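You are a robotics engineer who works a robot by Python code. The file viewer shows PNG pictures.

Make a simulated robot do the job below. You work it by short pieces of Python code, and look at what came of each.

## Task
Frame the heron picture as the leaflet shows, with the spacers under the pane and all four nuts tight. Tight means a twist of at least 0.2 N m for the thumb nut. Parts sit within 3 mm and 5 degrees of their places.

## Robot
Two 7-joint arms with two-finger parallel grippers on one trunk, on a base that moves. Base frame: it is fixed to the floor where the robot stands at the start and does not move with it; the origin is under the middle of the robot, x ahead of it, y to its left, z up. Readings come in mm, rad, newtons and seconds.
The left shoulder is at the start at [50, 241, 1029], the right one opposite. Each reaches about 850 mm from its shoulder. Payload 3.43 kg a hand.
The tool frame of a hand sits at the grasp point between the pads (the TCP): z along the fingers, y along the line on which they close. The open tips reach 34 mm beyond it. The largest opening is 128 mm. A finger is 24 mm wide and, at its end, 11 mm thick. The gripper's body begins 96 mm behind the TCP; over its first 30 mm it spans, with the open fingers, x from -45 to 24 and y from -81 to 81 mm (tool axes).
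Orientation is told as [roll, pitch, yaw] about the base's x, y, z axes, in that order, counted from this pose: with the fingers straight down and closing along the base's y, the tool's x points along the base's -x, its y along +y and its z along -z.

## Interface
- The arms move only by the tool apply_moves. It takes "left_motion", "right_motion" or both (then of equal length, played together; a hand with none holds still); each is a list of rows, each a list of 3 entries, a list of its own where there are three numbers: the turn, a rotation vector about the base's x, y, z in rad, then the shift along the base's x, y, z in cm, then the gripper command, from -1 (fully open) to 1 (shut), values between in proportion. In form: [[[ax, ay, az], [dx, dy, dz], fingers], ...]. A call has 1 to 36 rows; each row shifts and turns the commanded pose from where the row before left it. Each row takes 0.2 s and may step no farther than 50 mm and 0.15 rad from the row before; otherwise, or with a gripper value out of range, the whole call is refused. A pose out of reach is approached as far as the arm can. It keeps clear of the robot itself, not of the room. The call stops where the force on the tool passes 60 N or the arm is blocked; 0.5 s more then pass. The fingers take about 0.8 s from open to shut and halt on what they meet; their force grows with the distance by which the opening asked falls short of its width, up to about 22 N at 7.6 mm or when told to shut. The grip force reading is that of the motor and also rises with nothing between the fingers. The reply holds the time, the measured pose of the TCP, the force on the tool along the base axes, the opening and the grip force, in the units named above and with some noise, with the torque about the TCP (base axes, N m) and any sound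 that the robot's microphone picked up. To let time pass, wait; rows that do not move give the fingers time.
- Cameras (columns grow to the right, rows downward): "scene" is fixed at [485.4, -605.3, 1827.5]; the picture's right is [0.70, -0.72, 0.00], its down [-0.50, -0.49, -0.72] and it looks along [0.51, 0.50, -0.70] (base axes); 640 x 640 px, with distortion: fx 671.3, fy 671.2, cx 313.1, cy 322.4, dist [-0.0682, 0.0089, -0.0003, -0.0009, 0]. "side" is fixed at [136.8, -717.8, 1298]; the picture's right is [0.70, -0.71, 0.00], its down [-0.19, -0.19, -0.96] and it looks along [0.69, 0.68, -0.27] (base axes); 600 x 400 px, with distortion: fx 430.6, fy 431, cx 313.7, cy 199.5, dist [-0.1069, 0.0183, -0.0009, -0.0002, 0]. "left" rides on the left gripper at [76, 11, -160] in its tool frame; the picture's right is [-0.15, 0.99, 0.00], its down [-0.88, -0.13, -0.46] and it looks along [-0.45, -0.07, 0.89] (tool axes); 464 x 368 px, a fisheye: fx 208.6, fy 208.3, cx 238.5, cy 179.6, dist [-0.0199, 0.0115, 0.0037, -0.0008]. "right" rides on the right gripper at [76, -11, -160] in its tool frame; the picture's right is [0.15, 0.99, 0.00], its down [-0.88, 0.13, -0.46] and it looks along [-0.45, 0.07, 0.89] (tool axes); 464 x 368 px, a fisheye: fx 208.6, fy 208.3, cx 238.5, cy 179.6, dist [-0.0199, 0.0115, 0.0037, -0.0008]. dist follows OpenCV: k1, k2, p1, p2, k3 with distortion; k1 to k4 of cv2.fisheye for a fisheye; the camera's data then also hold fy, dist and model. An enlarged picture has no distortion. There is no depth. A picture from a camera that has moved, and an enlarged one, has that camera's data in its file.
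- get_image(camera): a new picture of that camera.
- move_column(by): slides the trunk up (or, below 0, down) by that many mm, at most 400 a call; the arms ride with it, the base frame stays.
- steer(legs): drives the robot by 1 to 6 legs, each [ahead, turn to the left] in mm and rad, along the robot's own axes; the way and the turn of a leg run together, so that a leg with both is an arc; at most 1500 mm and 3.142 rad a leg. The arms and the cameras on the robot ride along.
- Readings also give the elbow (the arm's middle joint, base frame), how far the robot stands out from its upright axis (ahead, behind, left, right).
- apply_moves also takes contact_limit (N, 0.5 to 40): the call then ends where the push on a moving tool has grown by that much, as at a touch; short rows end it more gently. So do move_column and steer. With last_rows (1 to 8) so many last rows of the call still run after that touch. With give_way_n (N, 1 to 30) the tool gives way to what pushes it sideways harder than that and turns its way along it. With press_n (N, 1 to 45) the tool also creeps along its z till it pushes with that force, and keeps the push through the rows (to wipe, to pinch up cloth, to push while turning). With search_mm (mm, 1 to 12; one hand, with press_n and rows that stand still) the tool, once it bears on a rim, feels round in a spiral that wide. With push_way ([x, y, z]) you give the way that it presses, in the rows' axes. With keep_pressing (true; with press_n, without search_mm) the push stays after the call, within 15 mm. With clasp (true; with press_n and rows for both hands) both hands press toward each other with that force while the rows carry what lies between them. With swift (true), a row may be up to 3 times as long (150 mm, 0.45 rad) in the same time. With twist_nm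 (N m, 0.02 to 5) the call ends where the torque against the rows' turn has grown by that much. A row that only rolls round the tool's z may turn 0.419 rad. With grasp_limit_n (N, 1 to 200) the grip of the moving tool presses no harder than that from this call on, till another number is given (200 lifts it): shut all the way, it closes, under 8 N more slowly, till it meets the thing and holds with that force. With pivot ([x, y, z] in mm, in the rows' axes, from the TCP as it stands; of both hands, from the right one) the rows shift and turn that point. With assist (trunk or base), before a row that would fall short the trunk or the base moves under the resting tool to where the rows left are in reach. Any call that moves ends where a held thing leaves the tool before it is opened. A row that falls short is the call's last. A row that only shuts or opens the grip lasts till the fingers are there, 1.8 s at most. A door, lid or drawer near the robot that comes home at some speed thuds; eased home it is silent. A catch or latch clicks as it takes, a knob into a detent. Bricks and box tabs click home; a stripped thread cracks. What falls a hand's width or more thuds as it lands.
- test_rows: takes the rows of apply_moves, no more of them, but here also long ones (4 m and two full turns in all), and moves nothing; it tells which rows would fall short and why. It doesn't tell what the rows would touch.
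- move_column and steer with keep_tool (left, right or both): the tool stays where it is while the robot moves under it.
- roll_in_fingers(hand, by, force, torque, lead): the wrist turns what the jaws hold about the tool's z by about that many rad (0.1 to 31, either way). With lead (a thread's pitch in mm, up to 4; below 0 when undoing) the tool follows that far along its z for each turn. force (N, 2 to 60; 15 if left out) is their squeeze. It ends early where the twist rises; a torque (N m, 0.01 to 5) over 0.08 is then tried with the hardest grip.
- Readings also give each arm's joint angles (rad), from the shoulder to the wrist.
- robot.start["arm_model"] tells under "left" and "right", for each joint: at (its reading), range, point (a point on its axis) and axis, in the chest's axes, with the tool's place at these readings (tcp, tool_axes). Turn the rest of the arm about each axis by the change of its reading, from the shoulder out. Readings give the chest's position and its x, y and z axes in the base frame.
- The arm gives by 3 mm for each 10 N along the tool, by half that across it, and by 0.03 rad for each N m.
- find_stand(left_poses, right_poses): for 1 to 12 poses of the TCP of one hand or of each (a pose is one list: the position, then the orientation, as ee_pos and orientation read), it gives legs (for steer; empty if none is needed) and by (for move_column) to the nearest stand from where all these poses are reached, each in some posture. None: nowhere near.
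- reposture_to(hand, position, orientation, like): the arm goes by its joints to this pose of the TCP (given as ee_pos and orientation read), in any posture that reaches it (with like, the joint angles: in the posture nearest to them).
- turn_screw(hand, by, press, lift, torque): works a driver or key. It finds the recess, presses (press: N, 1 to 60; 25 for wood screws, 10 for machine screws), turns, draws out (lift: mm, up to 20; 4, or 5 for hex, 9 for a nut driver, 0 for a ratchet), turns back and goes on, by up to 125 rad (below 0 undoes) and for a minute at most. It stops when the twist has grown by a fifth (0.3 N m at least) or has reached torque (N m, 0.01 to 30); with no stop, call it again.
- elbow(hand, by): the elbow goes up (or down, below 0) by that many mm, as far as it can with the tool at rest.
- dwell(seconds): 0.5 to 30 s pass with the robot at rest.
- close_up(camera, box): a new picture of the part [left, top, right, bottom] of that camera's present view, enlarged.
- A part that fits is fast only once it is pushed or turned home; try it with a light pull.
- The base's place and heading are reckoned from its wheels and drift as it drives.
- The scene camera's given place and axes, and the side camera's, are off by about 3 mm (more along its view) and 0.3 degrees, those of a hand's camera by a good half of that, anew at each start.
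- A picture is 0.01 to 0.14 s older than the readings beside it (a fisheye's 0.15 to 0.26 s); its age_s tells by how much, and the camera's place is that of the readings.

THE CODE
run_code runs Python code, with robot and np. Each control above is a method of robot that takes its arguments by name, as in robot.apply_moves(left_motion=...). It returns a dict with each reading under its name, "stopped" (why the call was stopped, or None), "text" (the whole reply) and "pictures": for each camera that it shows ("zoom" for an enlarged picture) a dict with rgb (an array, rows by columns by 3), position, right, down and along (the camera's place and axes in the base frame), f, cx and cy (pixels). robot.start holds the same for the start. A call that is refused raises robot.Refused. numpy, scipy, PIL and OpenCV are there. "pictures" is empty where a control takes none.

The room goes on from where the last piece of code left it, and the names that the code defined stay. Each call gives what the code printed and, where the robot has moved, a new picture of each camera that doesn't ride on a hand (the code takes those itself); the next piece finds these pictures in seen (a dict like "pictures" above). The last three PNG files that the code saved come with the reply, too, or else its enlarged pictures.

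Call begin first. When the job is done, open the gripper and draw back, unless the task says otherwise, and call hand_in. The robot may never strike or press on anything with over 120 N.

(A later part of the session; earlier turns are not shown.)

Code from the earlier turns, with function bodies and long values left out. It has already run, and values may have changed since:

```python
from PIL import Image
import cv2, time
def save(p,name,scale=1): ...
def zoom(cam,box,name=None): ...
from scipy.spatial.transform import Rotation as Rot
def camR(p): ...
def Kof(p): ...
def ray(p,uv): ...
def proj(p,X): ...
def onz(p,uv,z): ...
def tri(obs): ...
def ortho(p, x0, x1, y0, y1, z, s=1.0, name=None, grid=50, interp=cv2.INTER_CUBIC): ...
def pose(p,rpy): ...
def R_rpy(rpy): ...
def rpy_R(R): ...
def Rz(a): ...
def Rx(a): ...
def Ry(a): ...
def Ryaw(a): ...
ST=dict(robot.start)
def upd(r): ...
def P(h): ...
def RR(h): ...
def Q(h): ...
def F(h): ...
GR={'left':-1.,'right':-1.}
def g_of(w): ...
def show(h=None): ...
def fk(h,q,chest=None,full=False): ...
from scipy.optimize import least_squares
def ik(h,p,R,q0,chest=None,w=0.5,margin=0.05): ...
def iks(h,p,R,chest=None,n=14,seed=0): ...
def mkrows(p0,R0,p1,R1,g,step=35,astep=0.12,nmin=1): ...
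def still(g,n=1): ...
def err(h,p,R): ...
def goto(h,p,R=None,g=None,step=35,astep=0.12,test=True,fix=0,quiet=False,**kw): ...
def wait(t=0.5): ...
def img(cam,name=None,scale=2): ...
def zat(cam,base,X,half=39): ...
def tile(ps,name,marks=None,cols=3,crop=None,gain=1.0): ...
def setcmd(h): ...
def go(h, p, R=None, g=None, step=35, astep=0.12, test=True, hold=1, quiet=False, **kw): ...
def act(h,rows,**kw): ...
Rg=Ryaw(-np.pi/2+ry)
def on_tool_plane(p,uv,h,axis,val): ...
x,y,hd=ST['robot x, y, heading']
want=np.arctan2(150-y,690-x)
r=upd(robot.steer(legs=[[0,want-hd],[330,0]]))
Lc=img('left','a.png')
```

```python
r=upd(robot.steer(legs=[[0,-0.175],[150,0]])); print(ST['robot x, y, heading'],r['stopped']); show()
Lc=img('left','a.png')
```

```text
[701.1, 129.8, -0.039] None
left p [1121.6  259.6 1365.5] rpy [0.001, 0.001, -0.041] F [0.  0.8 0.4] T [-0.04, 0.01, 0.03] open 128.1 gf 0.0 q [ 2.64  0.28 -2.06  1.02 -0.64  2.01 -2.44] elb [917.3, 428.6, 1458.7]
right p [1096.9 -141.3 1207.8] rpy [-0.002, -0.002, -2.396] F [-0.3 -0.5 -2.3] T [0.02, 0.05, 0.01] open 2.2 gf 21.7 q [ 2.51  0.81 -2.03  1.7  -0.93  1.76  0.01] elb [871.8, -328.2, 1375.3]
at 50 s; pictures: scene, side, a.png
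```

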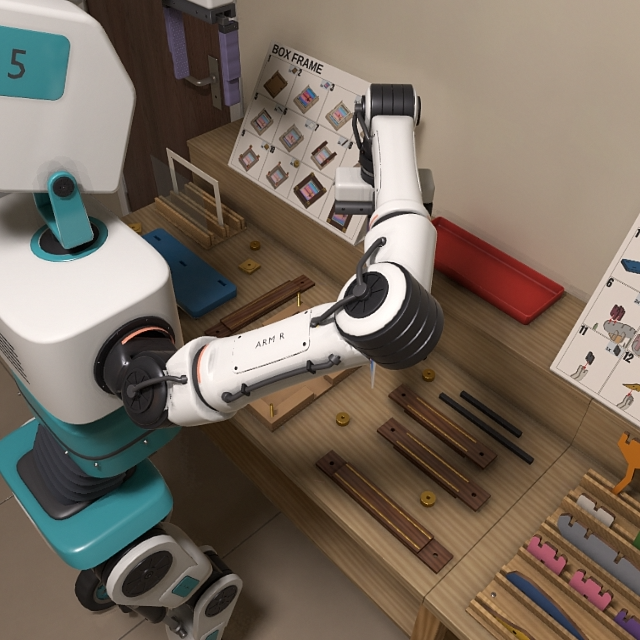

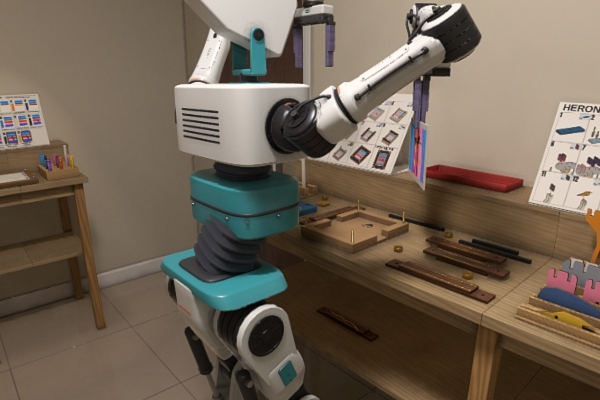

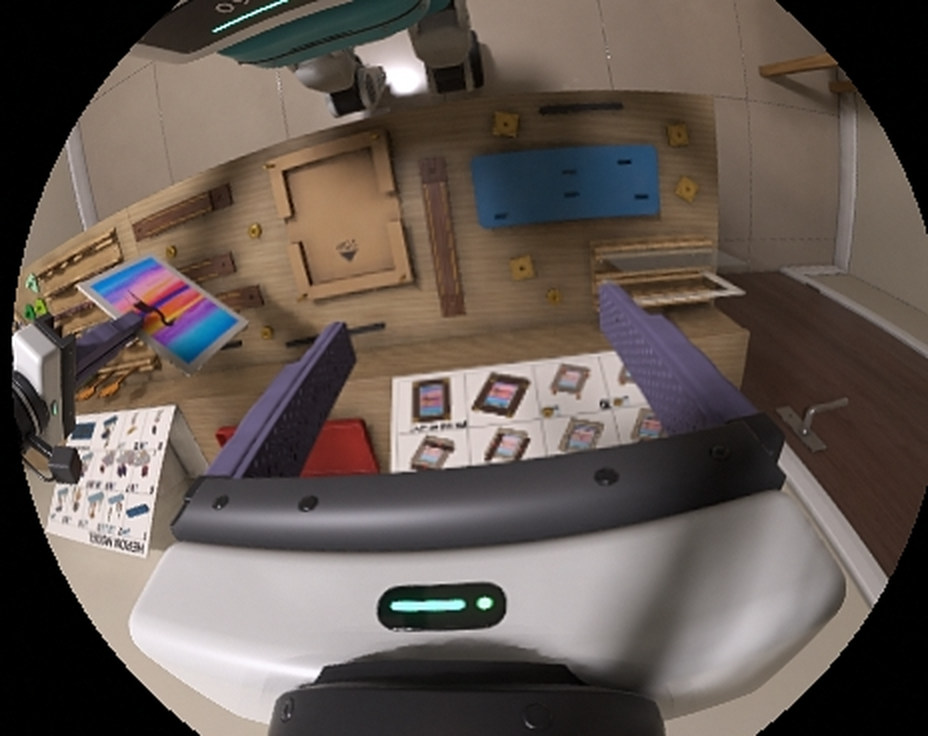

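```python
goto('right',[1080,-300,1180],Ryaw(-np.pi*0.85),step=30)
def mosaic(cam,boxes): return [zoom(cam,b) for b in boxes]
def shoot(h,pts,half=39):
    wait(0.6); base=img(h)
    return dict(base=base,p=P(h),R=RR(h),z=[zat(h,base,X,half) for X in pts])
FC=np.array([1078,27,860.])
def fr(a,b,z,c=FC,yaw=-0.045): return np.r_[c[:2]+Rz(yaw)[:2,:2]@[a,b],z]
goto('left',[1130,120,1080],Ryaw(0.5)); wait()
V=img('left','a.png'); ortho(V,900,1330,-200,400,860,2,'b.png'); show('left')
```

```text
right at [1079.8 -301.  1179.9] err [0.2 1.  0.1] [ 1.4 -2.7 -3.4] mrad F [ 0.3  0.4 -1.1] open 2.2
left at [1128.   118.1 1078.4] err [2.  1.9 1.6] [-4.3  7.9  2. ] mrad F [ 0.2  0.4 -0.3] open 128.1
left p [1128.2  118.4 1078.7] rpy [-0.001, -0.004, 0.492] F [0.  0.5 0.1] T [0.01, 0.01, 0.01] open 128.1 gf 0.1 q [ 2.4   0.04 -2.25  1.58 -0.64  1.16 -1.59] elb [977.0, 358.0, 1420.8]
at 55 s; pictures: scene, side, a.png, b.png
```

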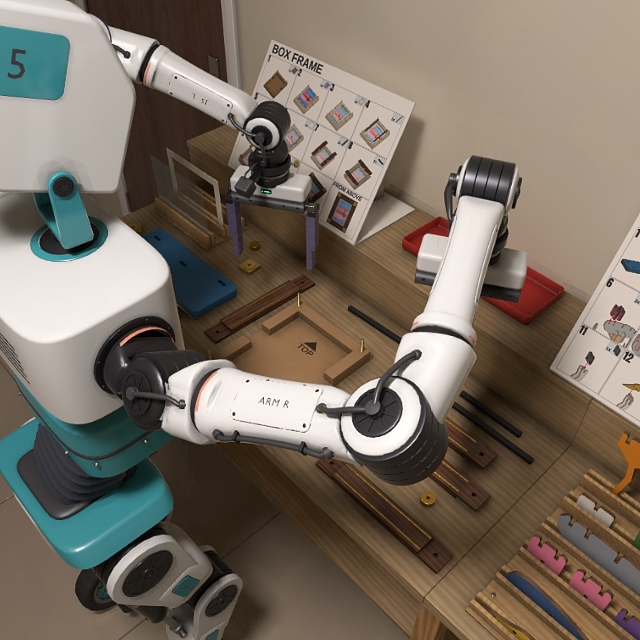

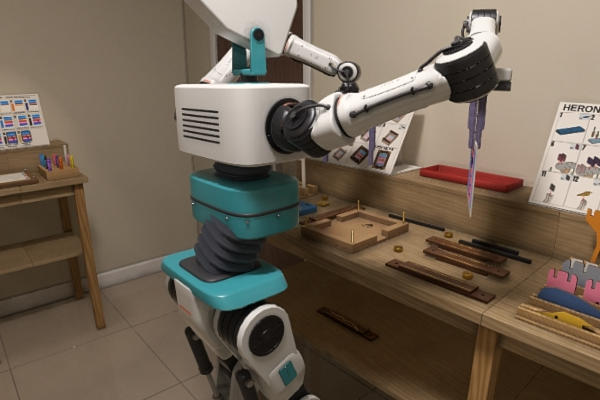

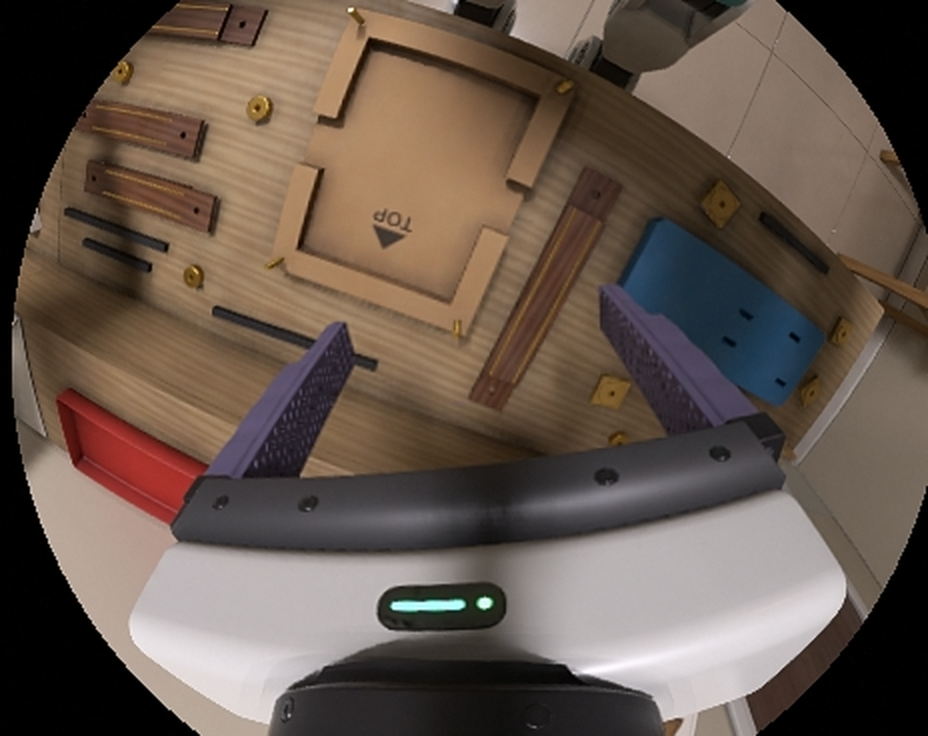

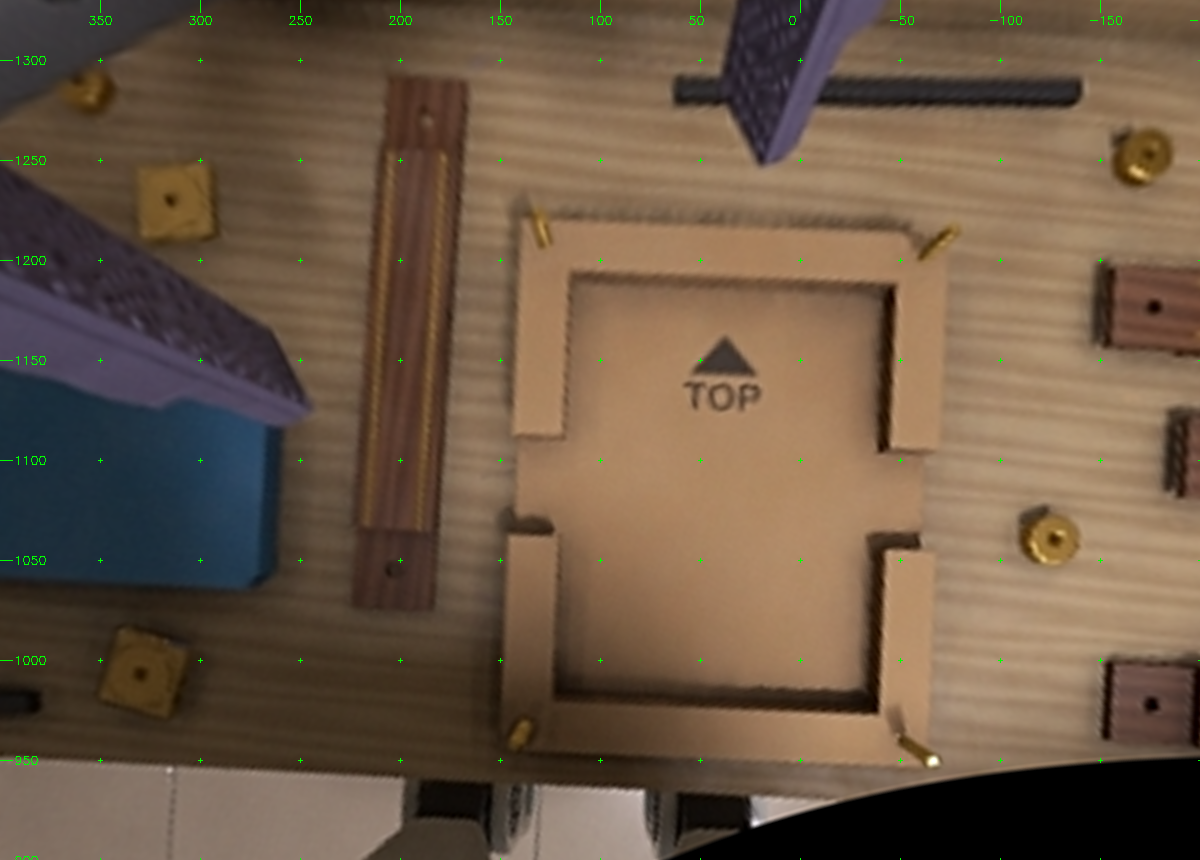

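```python
CAL={'left':np.zeros(6),'right':np.zeros(6)}
def corr(p,h,c=None):
    c=CAL[h] if c is None else c
    q=dict(p); C=camR(p)
    U,_,Vt=np.linalg.svd(C);C=U@Vt
    q['position']=np.array(p['position'])+C@c[:3]
    C2=C@Rot.from_rotvec(c[3:]).as_matrix()
    q['right'],q['down'],q['along']=C2.T
    return q
def visible(h,base,X):
    u,v=proj(base,X); c=(np.array(X)-base['position'])@camR(base)
    return c[2]>0 and np.hypot(u-238,v-180)<215 and 8<v<222 and 20<u<450
def blob(p,X,rad,s=6,dark=True,frac=0.5,minarea=3):
    im=ortho(p,X[0]-rad,X[0]+rad,X[1]-rad,X[1]+rad,X[2],s,grid=0,interp=cv2.INTER_LINEAR)
    g=cv2.GaussianBlur(im[...,0].astype(np.float32),(0,0),1.0)
    n=g.shape[0]; cen=g[n//4:3*n//4,n//4:3*n//4]
    lo=np.percentile(cen,1);hi=np.percentile(g,60)
    m=(g<lo+frac*(hi-lo)).astype(np.uint8)
    k,lab,stats,cents=cv2.connectedComponentsWithStats(m)
    best=None
    for i in range(1,k):
        if stats[i,4]<minarea*s*s: continue
        d=np.hypot(*(cents[i]-n/2))
        if best is None or d<best[0]: best=(d,i)
    if best is None: return None,im,0
    i=best[1];cx,cy=cents[i]
    im=im.copy();cs,_=cv2.findContours((lab==i).astype(np.uint8),cv2.RETR_EXTERNAL,cv2.CHAIN_APPROX_NONE);cv2.drawContours(im,cs,-1,(0,255,0),1)
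    return np.array([X[0]+rad-cy/s,X[1]+rad-cx/s,X[2]]),im,stats[i,4]/s/s
FEAT={'tri':[1149,38,860],'plA':[1230,314,860],'plB':[993,330,860],'sbA':[1175,-175,865],'lbR':[978,-176,858],'nutB':[1061,-127,862]}
def calshot(h,feat):
    wait(0.6); base=img(h)
    return dict(h=h,base=base,p=P(h),R=RR(h),z={k:zat(h,base,X) for k,X in feat.items() if visible(h,base,X)})
t0=time.time()
VL=[calshot('left',FEAT)]
for p,yaw in [([1180,60,1010],0.0),([1130,140,1000],0.8),([1120,110,1040],1.57),([1100,40,1000],2.4),([1050,90,1030],3.14),([1100,0,1010],4.0),([1120,60,1060],4.7)]:
    # turn in steps so that the wrist takes the right way round
    goto('left',p,Ryaw(yaw),quiet=True); VL.append(calshot('left',FEAT)); print(P('left'),Q('left'),list(VL[-1]['z']))
print(time.time()-t0)
def grid_im(ims,cols,name,size=150):
    ims=[cv2.resize(i,(size,size)) if i is not None else np.zeros((size,size,3),np.uint8) for i in ims]
    while len(ims)%cols: ims.append(np.zeros((size,size,3),np.uint8))
    Image.fromarray(np.vstack([np.hstack(ims[i:i+cols]) for i in range(0,len(ims),cols)])).save(name)
def detect(views,feat,name):
    obs=[];ims=[]
    for k,X in feat.items():
        for i,v in enumerate(views):
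            if k not in v['z']: ims.append(None);continue
            pc=corr(v['z'][k],v['h'])
            Y,im,a=blob(pc,X,24 if k=='tri' else 12); ims.append(im)
            if Y is not None: obs.append((i,k,proj(pc,Y),a,Y))
    grid_im(ims,len(views),name); return obs
obsL=detect(VL,FEAT,'a.png')
for o in obsL: print(o[0],o[1],round(o[3],1),o[4])
```

```text
[1181.1   62.3 1010.4] [ 2.1  -0.13 -2.21  1.22 -0.78  1.2  -2.09] ['tri', 'plA', 'sbA', 'lbR', 'nutB']
[1130.2  140.  1000.7] [ 2.26  0.09 -2.29  1.7  -0.83  1.   -1.19] ['tri', 'plB', 'sbA', 'nutB']
[1119.6  109.2 1040.9] [ 2.37 -0.   -2.28  1.62 -0.66  1.05 -0.47] ['tri', 'plB']
[1099.4   40.4  998.2] [ 2.21 -0.16 -2.18  1.5  -0.77  1.05  0.54] ['tri', 'plA', 'lbR', 'nutB']
[1049.6   89.2 1030.3] [ 2.48 -0.08 -2.24  1.81 -0.58  0.92  1.22] ['tri', 'plA', 'plB', 'sbA', 'lbR', 'nutB']
[1100.1   -1.  1010.6] [ 1.92 -0.15 -1.82  1.34 -1.16  1.37  2.3 ] ['tri', 'plB', 'sbA', 'nutB']
[1120.    58.5 1060.4] [ 2.06  0.02 -1.86  1.45 -1.04  1.39  2.9 ] ['tri', 'nutB']
71.17997431755066
0 tri 357.2 [1149.24   39.23  860.  ]
1 tri 353.9 [1148.33   37.83  860.  ]
2 tri 353.9 [1148.72   40.49  860.  ]
3 tri 352.2 [1148.74   42.55  860.  ]
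4 tri 344.3 [1145.92   43.5   860.  ]
5 tri 356.8 [1144.48   44.08  860.  ]
6 tri 352.4 [1142.45   40.53  860.  ]
7 tri 355.4 [1144.2    37.87  860.  ]
0 plA 43.8 [1231.56  317.12  860.  ]
1 plA 42.5 [1230.01  314.22  860.  ]
4 plA 38.7 [1228.69  307.54  860.  ]
5 plA 3.4 [1236.42  309.81  860.  ]
0 plB 41.6 [992.23 332.4  860.  ]
2 plB 40.4 [992.44 332.57 860.  ]
3 plB 8.0 [993.32 331.21 860.  ]
5 plB 57.9 [996.84 327.06 860.  ]
6 plB 64.2 [999.25 326.44 860.  ]
0 sbA 43.2 [1174.79 -173.02  865.  ]
1 sbA 43.0 [1174.12 -172.75  865.  ]
2 sbA 41.1 [1174.18 -170.59  865.  ]
5 sbA 43.7 [1170.43 -166.75  865.  ]
6 sbA 286.9 [1169.06 -174.98  865.  ]
0 lbR 42.8 [ 976.25 -177.2   858.  ]
1 lbR 43.7 [ 976.82 -177.25  858.  ]
4 lbR 47.3 [ 976.17 -173.35  858.  ]
5 lbR 44.2 [ 973.28 -170.79  858.  ]
0 nutB 37.3 [1059.35 -125.78  862.  ]
1 nutB 38.0 [1059.46 -126.09  862.  ]
2 nutB 34.1 [1059.4  -123.57  862.  ]
4 nutB 200.5 [1064.11 -131.11  862.  ]
5 nutB 39.2 [1055.66 -120.02  862.  ]
6 nutB 39.6 [1054.07 -123.13  862.  ]
7 nutB 37.4 [1054.91 -126.2   862.  ]
at 73 s; pictures: scene, side, a.png
```

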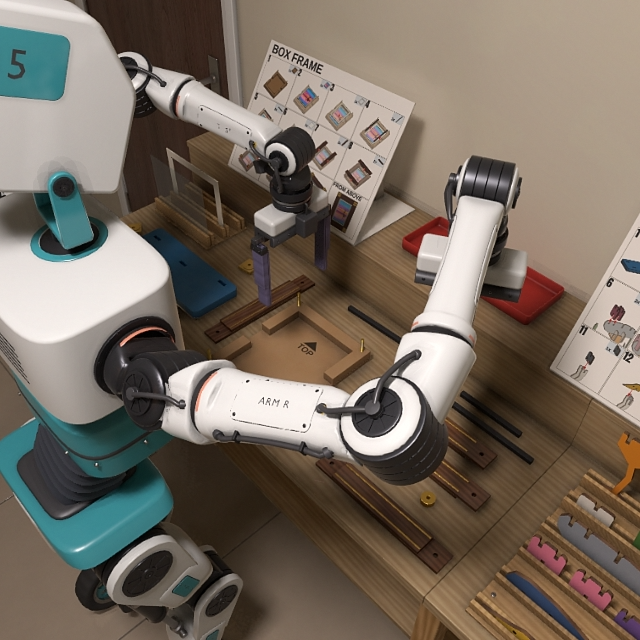

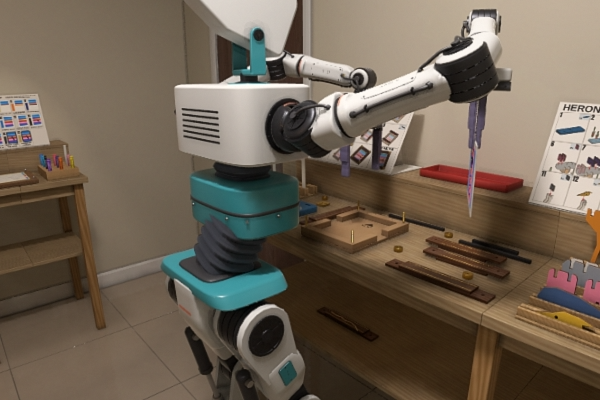

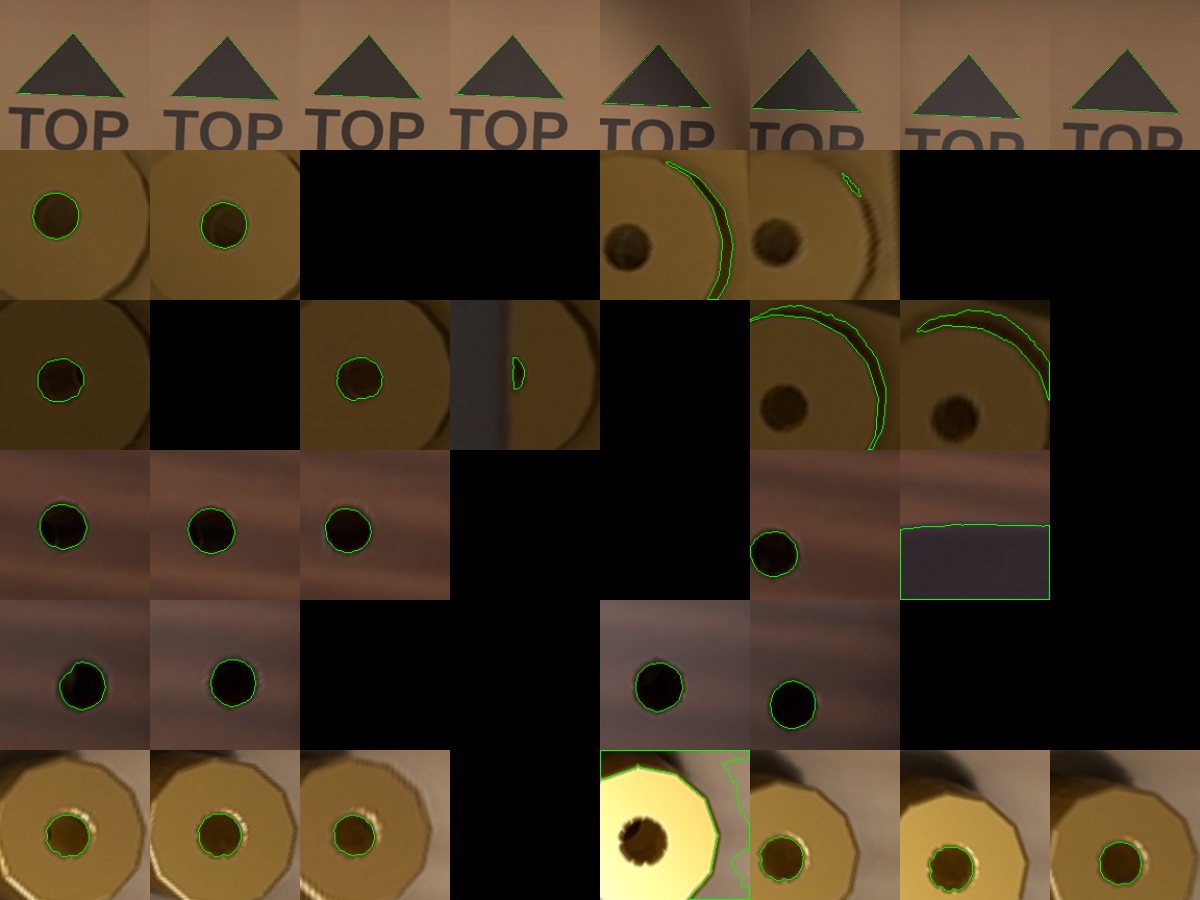

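```python
def blob(p,X,rad,s=6,frac=0.5,area=(28,52),round_=True):
    im=ortho(p,X[0]-rad,X[0]+rad,X[1]-rad,X[1]+rad,X[2],s,grid=0,interp=cv2.INTER_LINEAR)
    g=cv2.GaussianBlur(im[...,0].astype(np.float32),(0,0),1.0)
    n=g.shape[0]
    lo=np.percentile(g[n//6:5*n//6,n//6:5*n//6],2);hi=np.percentile(g[n//6:5*n//6,n//6:5*n//6],60)
    m=(g<lo+frac*(hi-lo)).astype(np.uint8)
    cs,_=cv2.findContours(m,cv2.RETR_LIST,cv2.CHAIN_APPROX_NONE); best=None
    for c in cs:
        M=cv2.moments(c);a=M['m00']/s/s
        if not area[0]<a<area[1]: continue
        if round_ and a*s*s/(np.pi*cv2.minEnclosingCircle(c)[1]**2)<0.75: continue
        ce=np.array([M['m10'],M['m01']])/M['m00'];d=np.hypot(*(ce-n/2))
        if best is None or d<best[0]: best=(d,ce,c,a)
    if best is None: return None,im,0
    im=im.copy();cv2.drawContours(im,[best[2]],-1,(0,255,0),1);cx,cy=best[1]
    return np.array([X[0]+rad-cy/s,X[1]+rad-cx/s,X[2]]),im,best[3]
def detect(views,feat,name):
    obs=[];ims=[]
    for k,X in feat.items():
        for i,v in enumerate(views):
            if k not in v['z']: ims.append(None);continue
            pc=corr(v['z'][k],v['h'])
            Y,im,a=blob(pc,X,24,area=(300,400),round_=False) if k=='tri' else blob(pc,X,12); ims.append(im)
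            if Y is not None: obs.append((v,k,proj(pc,Y),a,Y,i))
    if name: grid_im(ims,len(views),name)
    return obs
def calib(obs,feat,hands,verbose=True):
    keys=[k for k in feat if sum(o[1]==k for o in obs)>=2]; obs=[o for o in obs if o[1] in keys]
    def unpack(x):
        c={h:x[6*i:6*i+6] for i,h in enumerate(hands)}; return c,x[6*len(hands):].reshape(-1,3)
    def f(x):
        c,Xs=unpack(x);res=[]
        for v,k,uv,*_ in obs:
            p=corr(v['z'][k],v['h'],c.get(v['h']));X=Xs[keys.index(k)]
            res+=list((proj(p,X)-uv)/p['f']*((X-p['position'])@p['along']))
        for h in hands: res+=list(c[h][:3]/3*0.3)+list(c[h][3:]/0.005*0.3)
        return np.array(res)
    x0=np.r_[np.concatenate([CAL[h] for h in hands]),np.array([feat[k] for k in keys],float).ravel()]
    s=least_squares(f,x0,loss='soft_l1',f_scale=0.5,x_scale='jac');c,Xs=unpack(s.x)
    for h in hands: CAL[h]=c[h];print(h,c[h][:3],c[h][3:]*1000)
    for k,X in zip(keys,Xs): feat[k]=X;print(k,X)
    r=s.fun[:2*len(obs)].reshape(-1,2);print('rms',np.sqrt((r**2).mean()))
    if verbose: print([(o[5],o[1],*np.round(rr,1).tolist()) for o,rr in zip(obs,r)])
for it in range(2):
    obsL=detect(VL,FEAT,'a.png'); calib(obsL,FEAT,['left'],it==1)
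```

```text
left [ 1.41 -3.19  0.44] [-0.3  -0.16  8.19]
tri [1146.06   40.18  856.46]
plA [1230.38  317.97  857.59]
plB [989.23 338.92 851.95]
sbA [1171.81 -177.57  854.41]
lbR [ 968.79 -181.02  846.1 ]
nutB [1054.55 -127.42  853.29]
rms 0.47504604658074034
left [ 1.42 -3.19  0.46] [-0.32 -0.21  8.24]
tri [1146.05   40.19  856.5 ]
plA [1230.39  317.94  857.61]
plB [989.26 338.91 851.97]
sbA [1171.79 -177.55  854.43]
lbR [ 968.78 -181.02  846.08]
nutB [1054.55 -127.38  853.32]
rms 0.47495517114767116
[(0, 'tri', 0.1, 0.2), (1, 'tri', -0.0, -0.1), (2, 'tri', -0.3, 0.8), (3, 'tri', -0.0, 0.0), (4, 'tri', 0.1, -0.1), (5, 'tri', 0.6, 0.4), (6, 'tri', 0.2, -0.0), (7, 'tri', -0.7, -0.7), (0, 'plA', -0.2, -0.1), (1, 'plA', 0.6, 0.0), (4, 'plA', -2.2, -0.5), (5, 'plA', 0.3, 0.7), (0, 'plB', 0.0, -0.3), (2, 'plB', -0.4, 0.0), (5, 'plB', 0.1, 0.3), (6, 'plB', -0.1, -0.3), (0, 'sbA', 0.0, -0.1), (1, 'sbA', -0.7, 0.0), (2, 'sbA', 0.3, 0.6), (5, 'sbA', 0.2, 0.2), (0, 'lbR', 0.3, -0.1), (1, 'lbR', -0.5, -0.2), (4, 'lbR', -0.4, -0.1), (5, 'lbR', 0.1, -0.4), (0, 'nutB', 0.2, 0.2), (1, 'nutB', -0.7, -0.3), (2, 'nutB', 0.0, 0.7), (4, 'nutB', 0.5, 0.3), (5, 'nutB', 0.3, 0.0), (6, 'nutB', 0.9, 0.0), (7, 'nutB', -0.2, -0.9)]
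at 73 s; pictures: a.png
```

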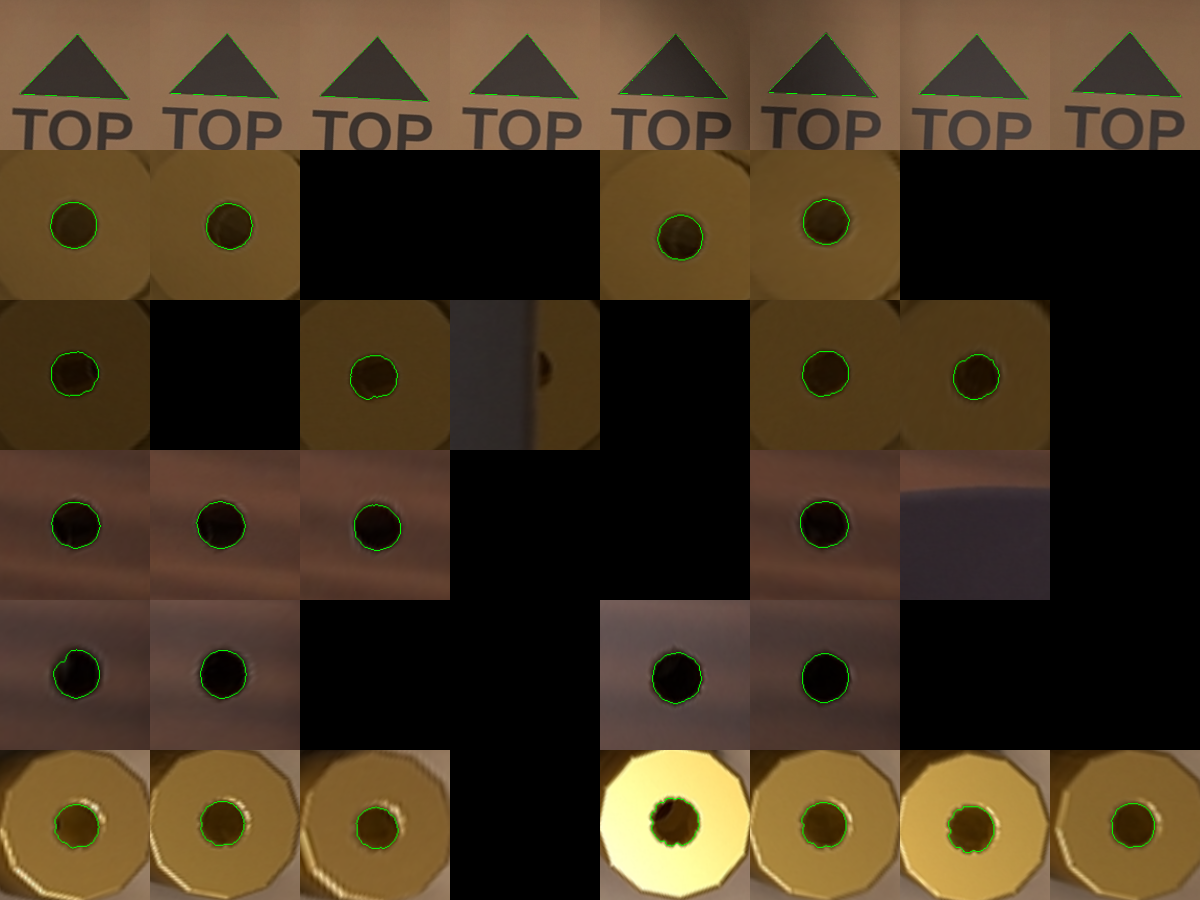

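```python
def corr(p,h,c=None):
    c=CAL[h] if c is None else c
    q=dict(p); C=camR(p)
    U,_,Vt=np.linalg.svd(C);C=U@Vt
    q['position']=np.array(p['position'])+C@c[:3]
    C2=C@Rot.from_rotvec(c[3:6]).as_matrix()
    q['right'],q['down'],q['along']=C2.T
    if len(c)>6:
        q['f']=p['f']*(1+c[6])
        if 'fy' in p: q['fy']=p['fy']*(1+c[6])
    return q
def calib(obs,feat,hands,verbose=True,zs=None,fs=0.01,store=True):
    keys=[k for k in feat if sum(o[1]==k for o in obs)>=2]; obs=[o for o in obs if o[1] in keys]
    def unpack(x):
        c={h:x[7*i:7*i+7] for i,h in enumerate(hands)}; return c,x[7*len(hands):].reshape(-1,3)
    def f(x):
        c,Xs=unpack(x);res=[]
        for v,k,uv,*_ in obs:
            p=corr(v['z'][k],v['h'],c.get(v['h']));X=Xs[keys.index(k)]
            res+=list((proj(p,X)-uv)/p['f']*((X-p['position'])@p['along']))
        for h in hands: res+=list(c[h][:3]/2*0.3)+list(c[h][3:6]/0.004*0.3)+[c[h][6]/fs*0.3]
        for k,z in (zs or {}).items():
            if k in keys: res.append((Xs[keys.index(k)][2]-z)*0.6)
        return np.array(res)
    x0=np.r_[np.concatenate([np.r_[CAL[h],0][:7] for h in hands]),np.array([feat[k] for k in keys],float).ravel()]
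    s=least_squares(f,x0,loss='soft_l1',f_scale=0.5,x_scale='jac');c,Xs=unpack(s.x)
    for h in hands:
        if store: CAL[h]=c[h]
        print(h,c[h][:3],c[h][3:]*1000)
    for k,X in zip(keys,Xs):
        if store: feat[k]=X
        print(k,X)
    r=s.fun[:2*len(obs)].reshape(-1,2);print('rms',np.sqrt((r**2).mean()))
    if verbose: print([(o[5],o[1],*np.round(rr,1).tolist()) for o,rr in zip(obs,r)])
calib(obsL,FEAT,['left'],store=False,fs=0.03)
for v in VL: print(v['p'],np.round(rpy_R(v['R']),3), v['R'].T@(v['base']['position']-v['p']), v['R'].T@(list(v['z'].values())[0]['position']-v['p']),Rot.from_matrix(v['R'].T@camR(v['base'])).as_rotvec()*1000)
goto('left',[1120,60,1000],Ryaw(3.14),g=1.,quiet=True)
def touch(h,p,dz=40,lim=3,R=None):
    goto(h,p,R,quiet=True); wait(0.5)
    r=act(h,mkrows(P(h),RR(h),P(h)-[0,0,dz],RR(h),GR[h],step=2),contact_limit=lim); wait(0.5)
    q=P(h).copy(); print('touch',q,'tip z',q[2]-34,F(h)); goto(h,q+[0,0,15],quiet=True); return q
touch('left',[1100,40,912],40,R=Ryaw(3.14)); 
```

```text
left [ 1.43 -2.03  0.05] [ 0.48  0.1   7.57 -4.93]
tri [1146.07   40.16  858.33]
plA [1230.34  318.55  859.14]
plB [988.66 339.72 853.03]
sbA [1172.2  -178.49  855.3 ]
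lbR [ 968.99 -181.22  848.22]
nutB [1054.64 -127.62  855.03]
rms 0.4562810158702707
[(0, 'tri', 0.1, 0.3), (1, 'tri', -0.1, -0.1), (2, 'tri', -0.3, 0.7), (3, 'tri', -0.0, 0.1), (4, 'tri', 0.1, -0.2), (5, 'tri', 0.7, 0.5), (6, 'tri', 0.2, -0.0), (7, 'tri', -0.8, -0.6), (0, 'plA', -0.3, -0.1), (1, 'plA', 0.6, 0.0), (4, 'plA', -2.0, -0.6), (5, 'plA', 0.2, 0.8), (0, 'plB', 0.0, -0.2), (2, 'plB', -0.4, 0.0), (5, 'plB', 0.3, 0.3), (6, 'plB', -0.1, -0.5), (0, 'sbA', 0.2, -0.0), (1, 'sbA', -0.6, 0.1), (2, 'sbA', 0.2, 0.3), (5, 'sbA', 0.3, 0.1), (0, 'lbR', 0.2, 0.0), (1, 'lbR', -0.7, -0.3), (4, 'lbR', -0.3, -0.2), (5, 'lbR', -0.0, -0.3), (0, 'nutB', 0.3, 0.3), (1, 'nutB', -0.6, -0.3), (2, 'nutB', -0.1, 0.3), (4, 'nutB', 0.5, 0.1), (5, 'nutB', 0.1, 0.1), (6, 'nutB', 0.9, -0.0), (7, 'nutB', -0.2, -0.9)]
[1128.3  118.4 1078.7] [-0.  -0.   0.5] [  74.11   12.97 -160.71] [  74.11   12.97 -160.71] [-349.56 -407.56 1682.79]
[1181.1   62.3 1010.4] [0.   0.01 0.  ] [  75.57   11.47 -158.  ] [  75.57   11.47 -158.  ] [-349.57 -406.87 1682.06]
[1130.2  140.  1000.7] [-0.01 -0.    0.79] [  76.54   13.44 -159.28] [  76.54   13.44 -159.28] [-348.56 -405.21 1683.22]
[1119.6  109.2 1040.9] [0.   0.   1.57] [  75.12   11.72 -158.19] [  75.12   11.72 -158.19] [-348.89 -405.61 1681.6 ]
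[1099.4   40.4  998.2] [-0.    0.    2.41] [  75.99   10.67 -159.86] [  75.99   10.67 -159.86] [-352.31 -404.31 1683.51]
[1049.6   89.2 1030.3] [ 0.   -0.    3.13] [  76.14    9.56 -159.64] [  76.14    9.56 -159.64] [-351.05 -405.54 1681.87]
[1100.1   -1.  1010.6] [ 0.    0.   -2.28] [  76.15   10.09 -158.27] [  76.15   10.09 -158.27] [-350.78 -406.42 1683.56]
[1120.    58.5 1060.4] [ 0.   -0.   -1.58] [  77.99   11.77 -160.05] [  77.99   11.77 -160.05] [-351.31 -407.3  1680.32]
STOPPED: stopped in row 11 (left hand): the force on the tool changed by as much as was asked; the commanded pose now lies on the row's line, as far along as the tool got
  > stopped in row 11 (left hand): the force on the tool changed by as much as was asked; the commanded pose now lies on the row's line, as far along as the tool got
touch [1099.2   38.9  895.2] tip z 861.2 [0.7 0.2 0.1]
at 82 s; pictures: scene, side
```

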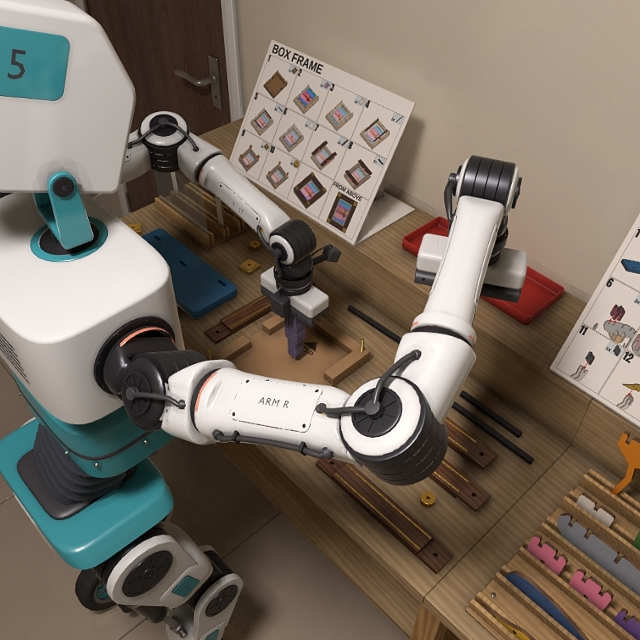

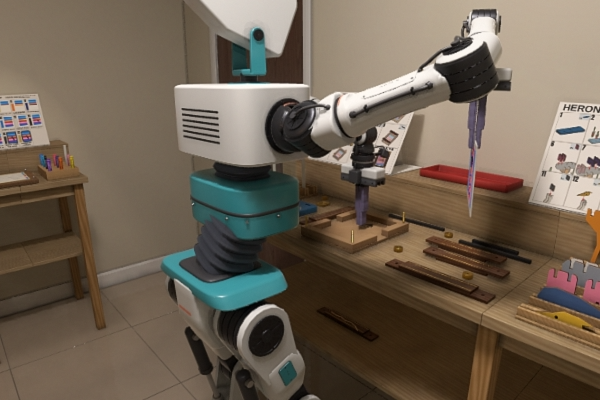

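```python
goto('left',[1100,40,960],Ryaw(3.14),quiet=True); wait()
c0=img('left'); p0=P('left'); tot=np.zeros(3)
for d in ([0,0,0],[1,0,0],[1,0,0],[1,0,0],[-1,0,0],[-1,0,0],[-1,0,0],[0,.5,0],[0,.5,0],[0,-.5,0],[0,-.5,0],[0,0,10],[0,0,-10],[20,0,0],[-20,0,0],[0,0,0]):
    act('left',[[[0,0,0],[x/10 for x in d],1.]]+still(1.,2)); tot+=d; c=img('left')
    print(tot,'read',P('left')-p0-tot,'cam',c['position']-c0['position']-tot,'camrot',Rot.from_matrix(camR(c)@camR(c0).T).as_rotvec()*1000,ST['left_orientation'])
```

```text
[0. 0. 0.] read [0.1 0.  0. ] cam [ 0.1  0.2 -0.1] camrot [-0.05  0.01  0.42] [0.002, 0.0, 3.14]
[1. 0. 0.] read [-1.   0.6  0.5] cam [ 2.2 -0.2  0.2] camrot [-0.14 -0.1  -1.43] [0.002, 0.0, 3.14]
[2. 0. 0.] read [ 0.3  0.8 -1.3] cam [ 0.9  0.6 -0.3] camrot [ 0.74 -2.62 -0.67] [0.002, 0.0, 3.14]
[3. 0. 0.] read [-0.6 -1.1 -1.9] cam [ 0.4  0.6 -2.5] camrot [-0.72 -1.43  0.17] [0.002, 0.0, 3.14]
[2. 0. 0.] read [-0.7  0.4 -1.9] cam [-0.1 -1.  -2.1] camrot [ 1.13 -3.17 -0.18] [0.002, 0.0, 3.14]
[1. 0. 0.] read [ 0.4  0.5 -1.9] cam [ 1.1 -0.9 -2.1] camrot [ 1.09 -3.05  0.03] [0.002, 0.0, 3.14]
[0. 0. 0.] read [-0.2  0.9 -1.4] cam [ 1.1 -1.  -2. ] camrot [ 0.99 -1.53  0.45] [0.002, 0.0, 3.14]
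[0.  0.5 0. ] read [-0.2  1.  -0.9] cam [ 0.1  0.4 -2. ] camrot [ 0.75 -2.62  1.15] [0.002, 0.0, 3.14]
[0. 1. 0.] read [-0.2  0.5 -0.8] cam [ 0.1 -0.2 -2. ] camrot [ 0.87 -2.51  0.95] [0.002, 0.0, 3.14]
[0.  0.5 0. ] read [-1.2  1.3 -1. ] cam [ 1.4  1.1 -1.9] camrot [-0.06 -2.06  1.5 ] [0.002, 0.0, 3.14]
[0. 0. 0.] read [-1.2  2.4 -0.4] cam [-0.2  0.2 -1.3] camrot [ 1.53 -1.87  0.15] [0.002, 0.0, 3.14]
[ 0.  0. 10.] read [-0.8  0.7 -1. ] cam [ 1.8  0.4 -2.3] camrot [-0.82 -2.14 -1.14] [0.002, 0.0, 3.14]
[0. 0. 0.] read [-0.4  0.2 -2.2] cam [ 0.5  0.4 -3.5] camrot [ 1.69 -4.17  1.08] [0.002, 0.0, 3.14]
[20.  0.  0.] read [-0.7  1.5 -2.9] cam [ 0.6  1.7 -3.5] camrot [ 0.64 -0.95 -1.17] [0.001, -0.003, 3.14]
[0. 0. 0.] read [-0.9  1.5 -2. ] cam [-0.2  1.1 -3.3] camrot [-0.01 -3.46  0.48] [0.003, 0.002, 3.14]
[0. 0. 0.] read [-1.3  1.4 -2. ] cam [-0.3  0.9 -3.4] camrot [ 0.3  -2.07 -0.25] [0.003, 0.001, 3.14]
at 95 s; pictures: scene, side
```

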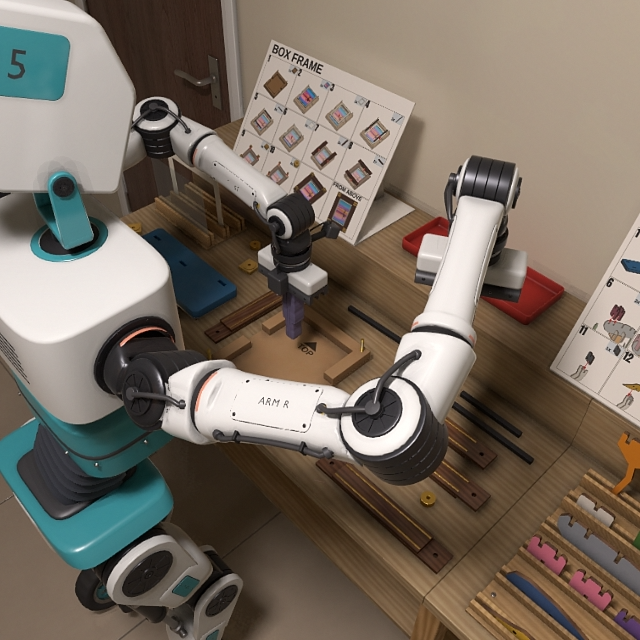

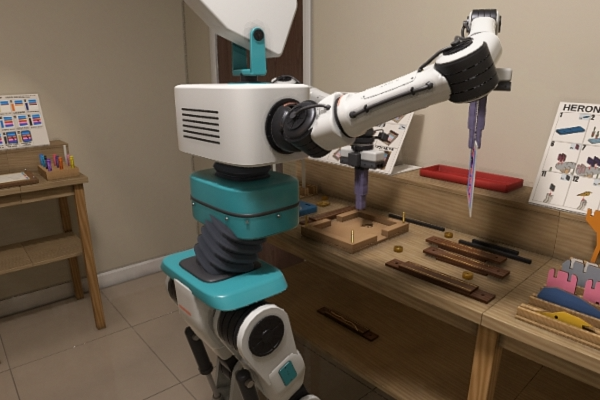

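```python
base=img('left'); u,v=proj(corr(base,'left'),FEAT['tri']); box=[int(u-39),int(v-39),int(u+39),int(v+39)]
ref=corr(zoom('left',box),'left')
def trk():
    z=zoom('left',box); q=dict(ref); q['rgb']=z['rgb']
    return blob(q,FEAT['tri'],26,area=(300,420),round_=False)[0]
Y0=trk(); tot=np.zeros(3); p0=P('left')
for d in ([0,0,0],[1,0,0],[1,0,0],[-1,0,0],[-1,0,0],[0,.5,0],[0,.5,0],[0,-.5,0],[0,-.5,0],[3,3,0],[-3,-3,0],[0,0,0]):
    act('left',[[[0,0,0],[x/10 for x in d],1.]]+still(1.,2)); tot+=d
    print(tot,'true',Y0-trk(),'read',P('left')-p0)
for d in ([0,0,30],[40,0,0],[0,40,0]):
    act('left',[[[0,0,0],[x/10 for x in d],1.]]+still(1.,2));act('left',[[[0,0,0],[-x/10 for x in d],1.]]+still(1.,2))
    print(d,'and back: true',Y0-trk(),'read',P('left')-p0,ST['left_orientation'])
```

```text
Traceback (most recent call last):
  File "code29", line 10, in <module>
    print(tot,'true',Y0-trk(),'read',P('left')-p0)
                     ~~^~~~~~
TypeError: unsupported operand type(s) for -: 'NoneType' and 'NoneType'
at 95 s; pictures: scene, side, 218_zoom.png, 219_zoom.png, 221_zoom.png
```

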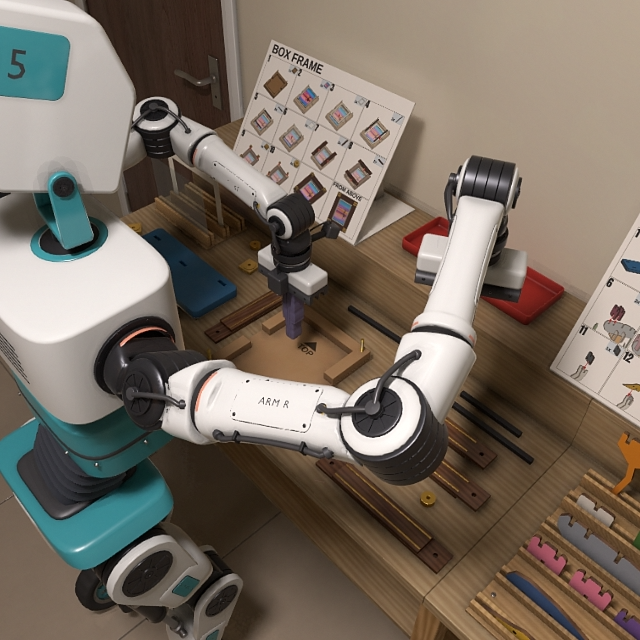

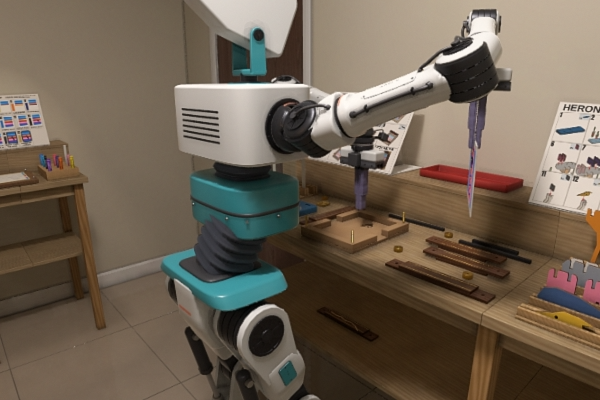

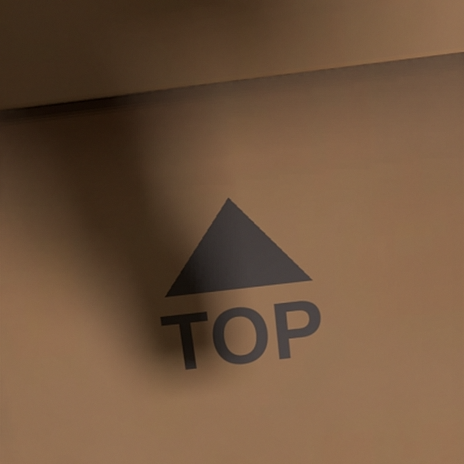

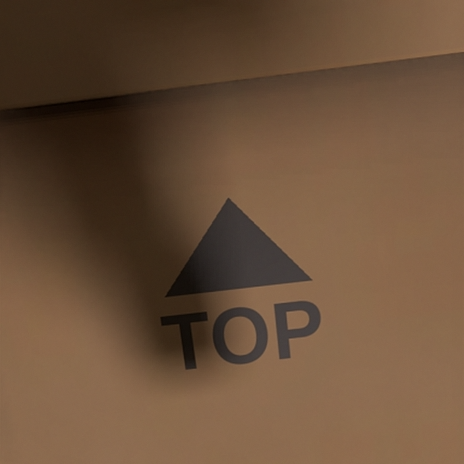

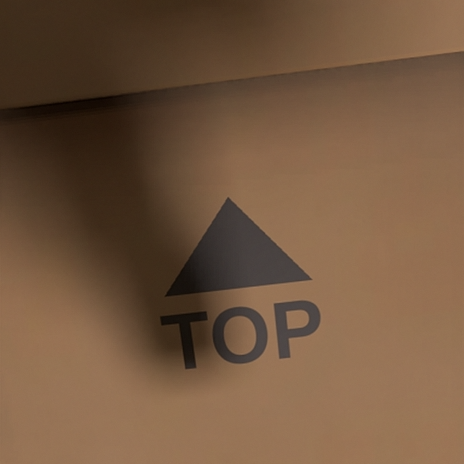

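```python
def trk():
    z=zoom('left',box); a=z['rgb'].astype(float)+3; ch=cv2.GaussianBlur((a[...,2]/a[...,0]).astype(np.float32),(0,0),1.2)
    k,lab,st,ce=cv2.connectedComponentsWithStats((ch>0.72).astype(np.uint8)); i=1+np.argmax(st[1:,4])
    return onz(ref,ce[i],858)
Y0=trk(); tot=np.zeros(3); p0=P('left')
for d in ([0,0,0],[1,0,0],[1,0,0],[-1,0,0],[-1,0,0],[0,.5,0],[0,.5,0],[0,-.5,0],[0,-.5,0],[3,3,0],[-3,-3,0],[0,0,0]):
    act('left',[[[0,0,0],[x/10 for x in d],1.]]+still(1.,2)); tot+=d
    print(tot,'true',Y0-trk(),'read',P('left')-p0)
for d in ([0,0,30],[40,0,0],[0,40,0]):
    act('left',[[[0,0,0],[x/10 for x in d],1.]]+still(1.,2));act('left',[[[0,0,0],[-x/10 for x in d],1.]]+still(1.,2))
    print(d,'and back: true',Y0-trk(),'read',P('left')-p0,ST['left_orientation'])
Image.new('RGB',(8,8)).save('a.png')
```

```text
[0. 0. 0.] true [0.05 0.08 0.  ] read [0.  0.  0.1]
[1. 0. 0.] true [1.39 0.11 0.  ] read [2.1 0.2 0.8]
[2. 0. 0.] true [1.39 0.05 0.  ] read [2.1 0.2 0.8]
[1. 0. 0.] true [1.35 0.08 0.  ] read [2.  0.2 0.7]
[0. 0. 0.] true [-0.09 -0.02  0.  ] read [ 1.6 -0.4  0.8]
[0.  0.5 0. ] true [0.56 0.45 0.  ] read [ 0.6 -0.4  2.1]
[0. 1. 0.] true [0.41 0.34 0.  ] read [ 0.2 -0.6  1.6]
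[0.  0.5 0. ] true [0.37 0.36 0.  ] read [ 0.2 -0.6  1.6]
[0. 0. 0.] true [1.01 0.06 0.  ] read [ 1.1 -1.1  2.2]
[3. 3. 0.] true [3.59 2.59 0.  ] read [4.4 2.9 0.3]
[0. 0. 0.] true [ 0.46 -0.18  0.  ] read [ 0.  -0.9  0.7]
[0. 0. 0.] true [ 0.71 -0.01  0.  ] read [ 0.2 -0.7  0.7]
[0, 0, 30] and back: true [0.45 0.9  0.  ] read [ 1.3 -0.1  0.6] [0.003, 0.001, 3.14]
[40, 0, 0] and back: true [1.06 1.33 0.  ] read [ 0.5  0.3 -0.1] [0.002, 0.0, 3.139]
[0, 40, 0] and back: true [2.3  0.35 0.  ] read [ 2.4 -0.4 -0.1] [0.0, -0.001, 3.139]
at 109 s; pictures: scene, side, a.png
```

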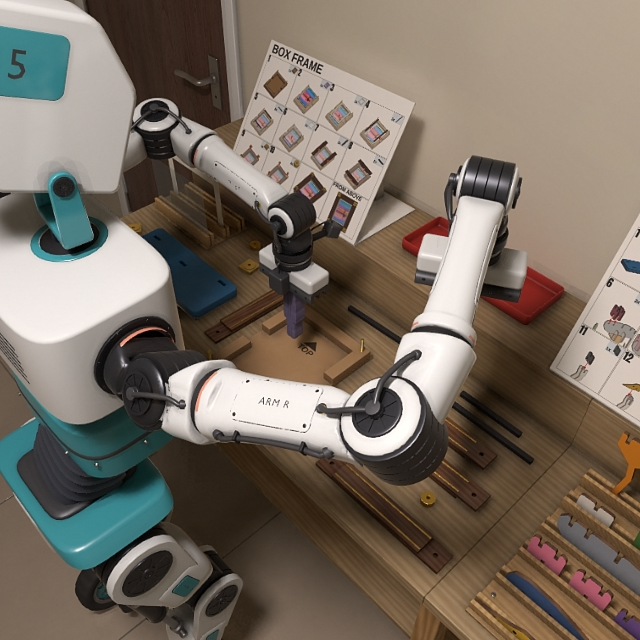

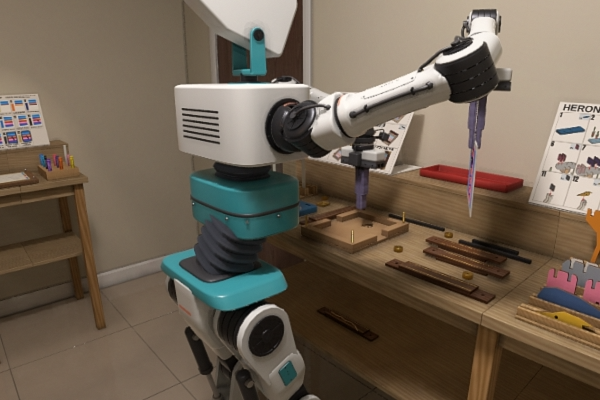

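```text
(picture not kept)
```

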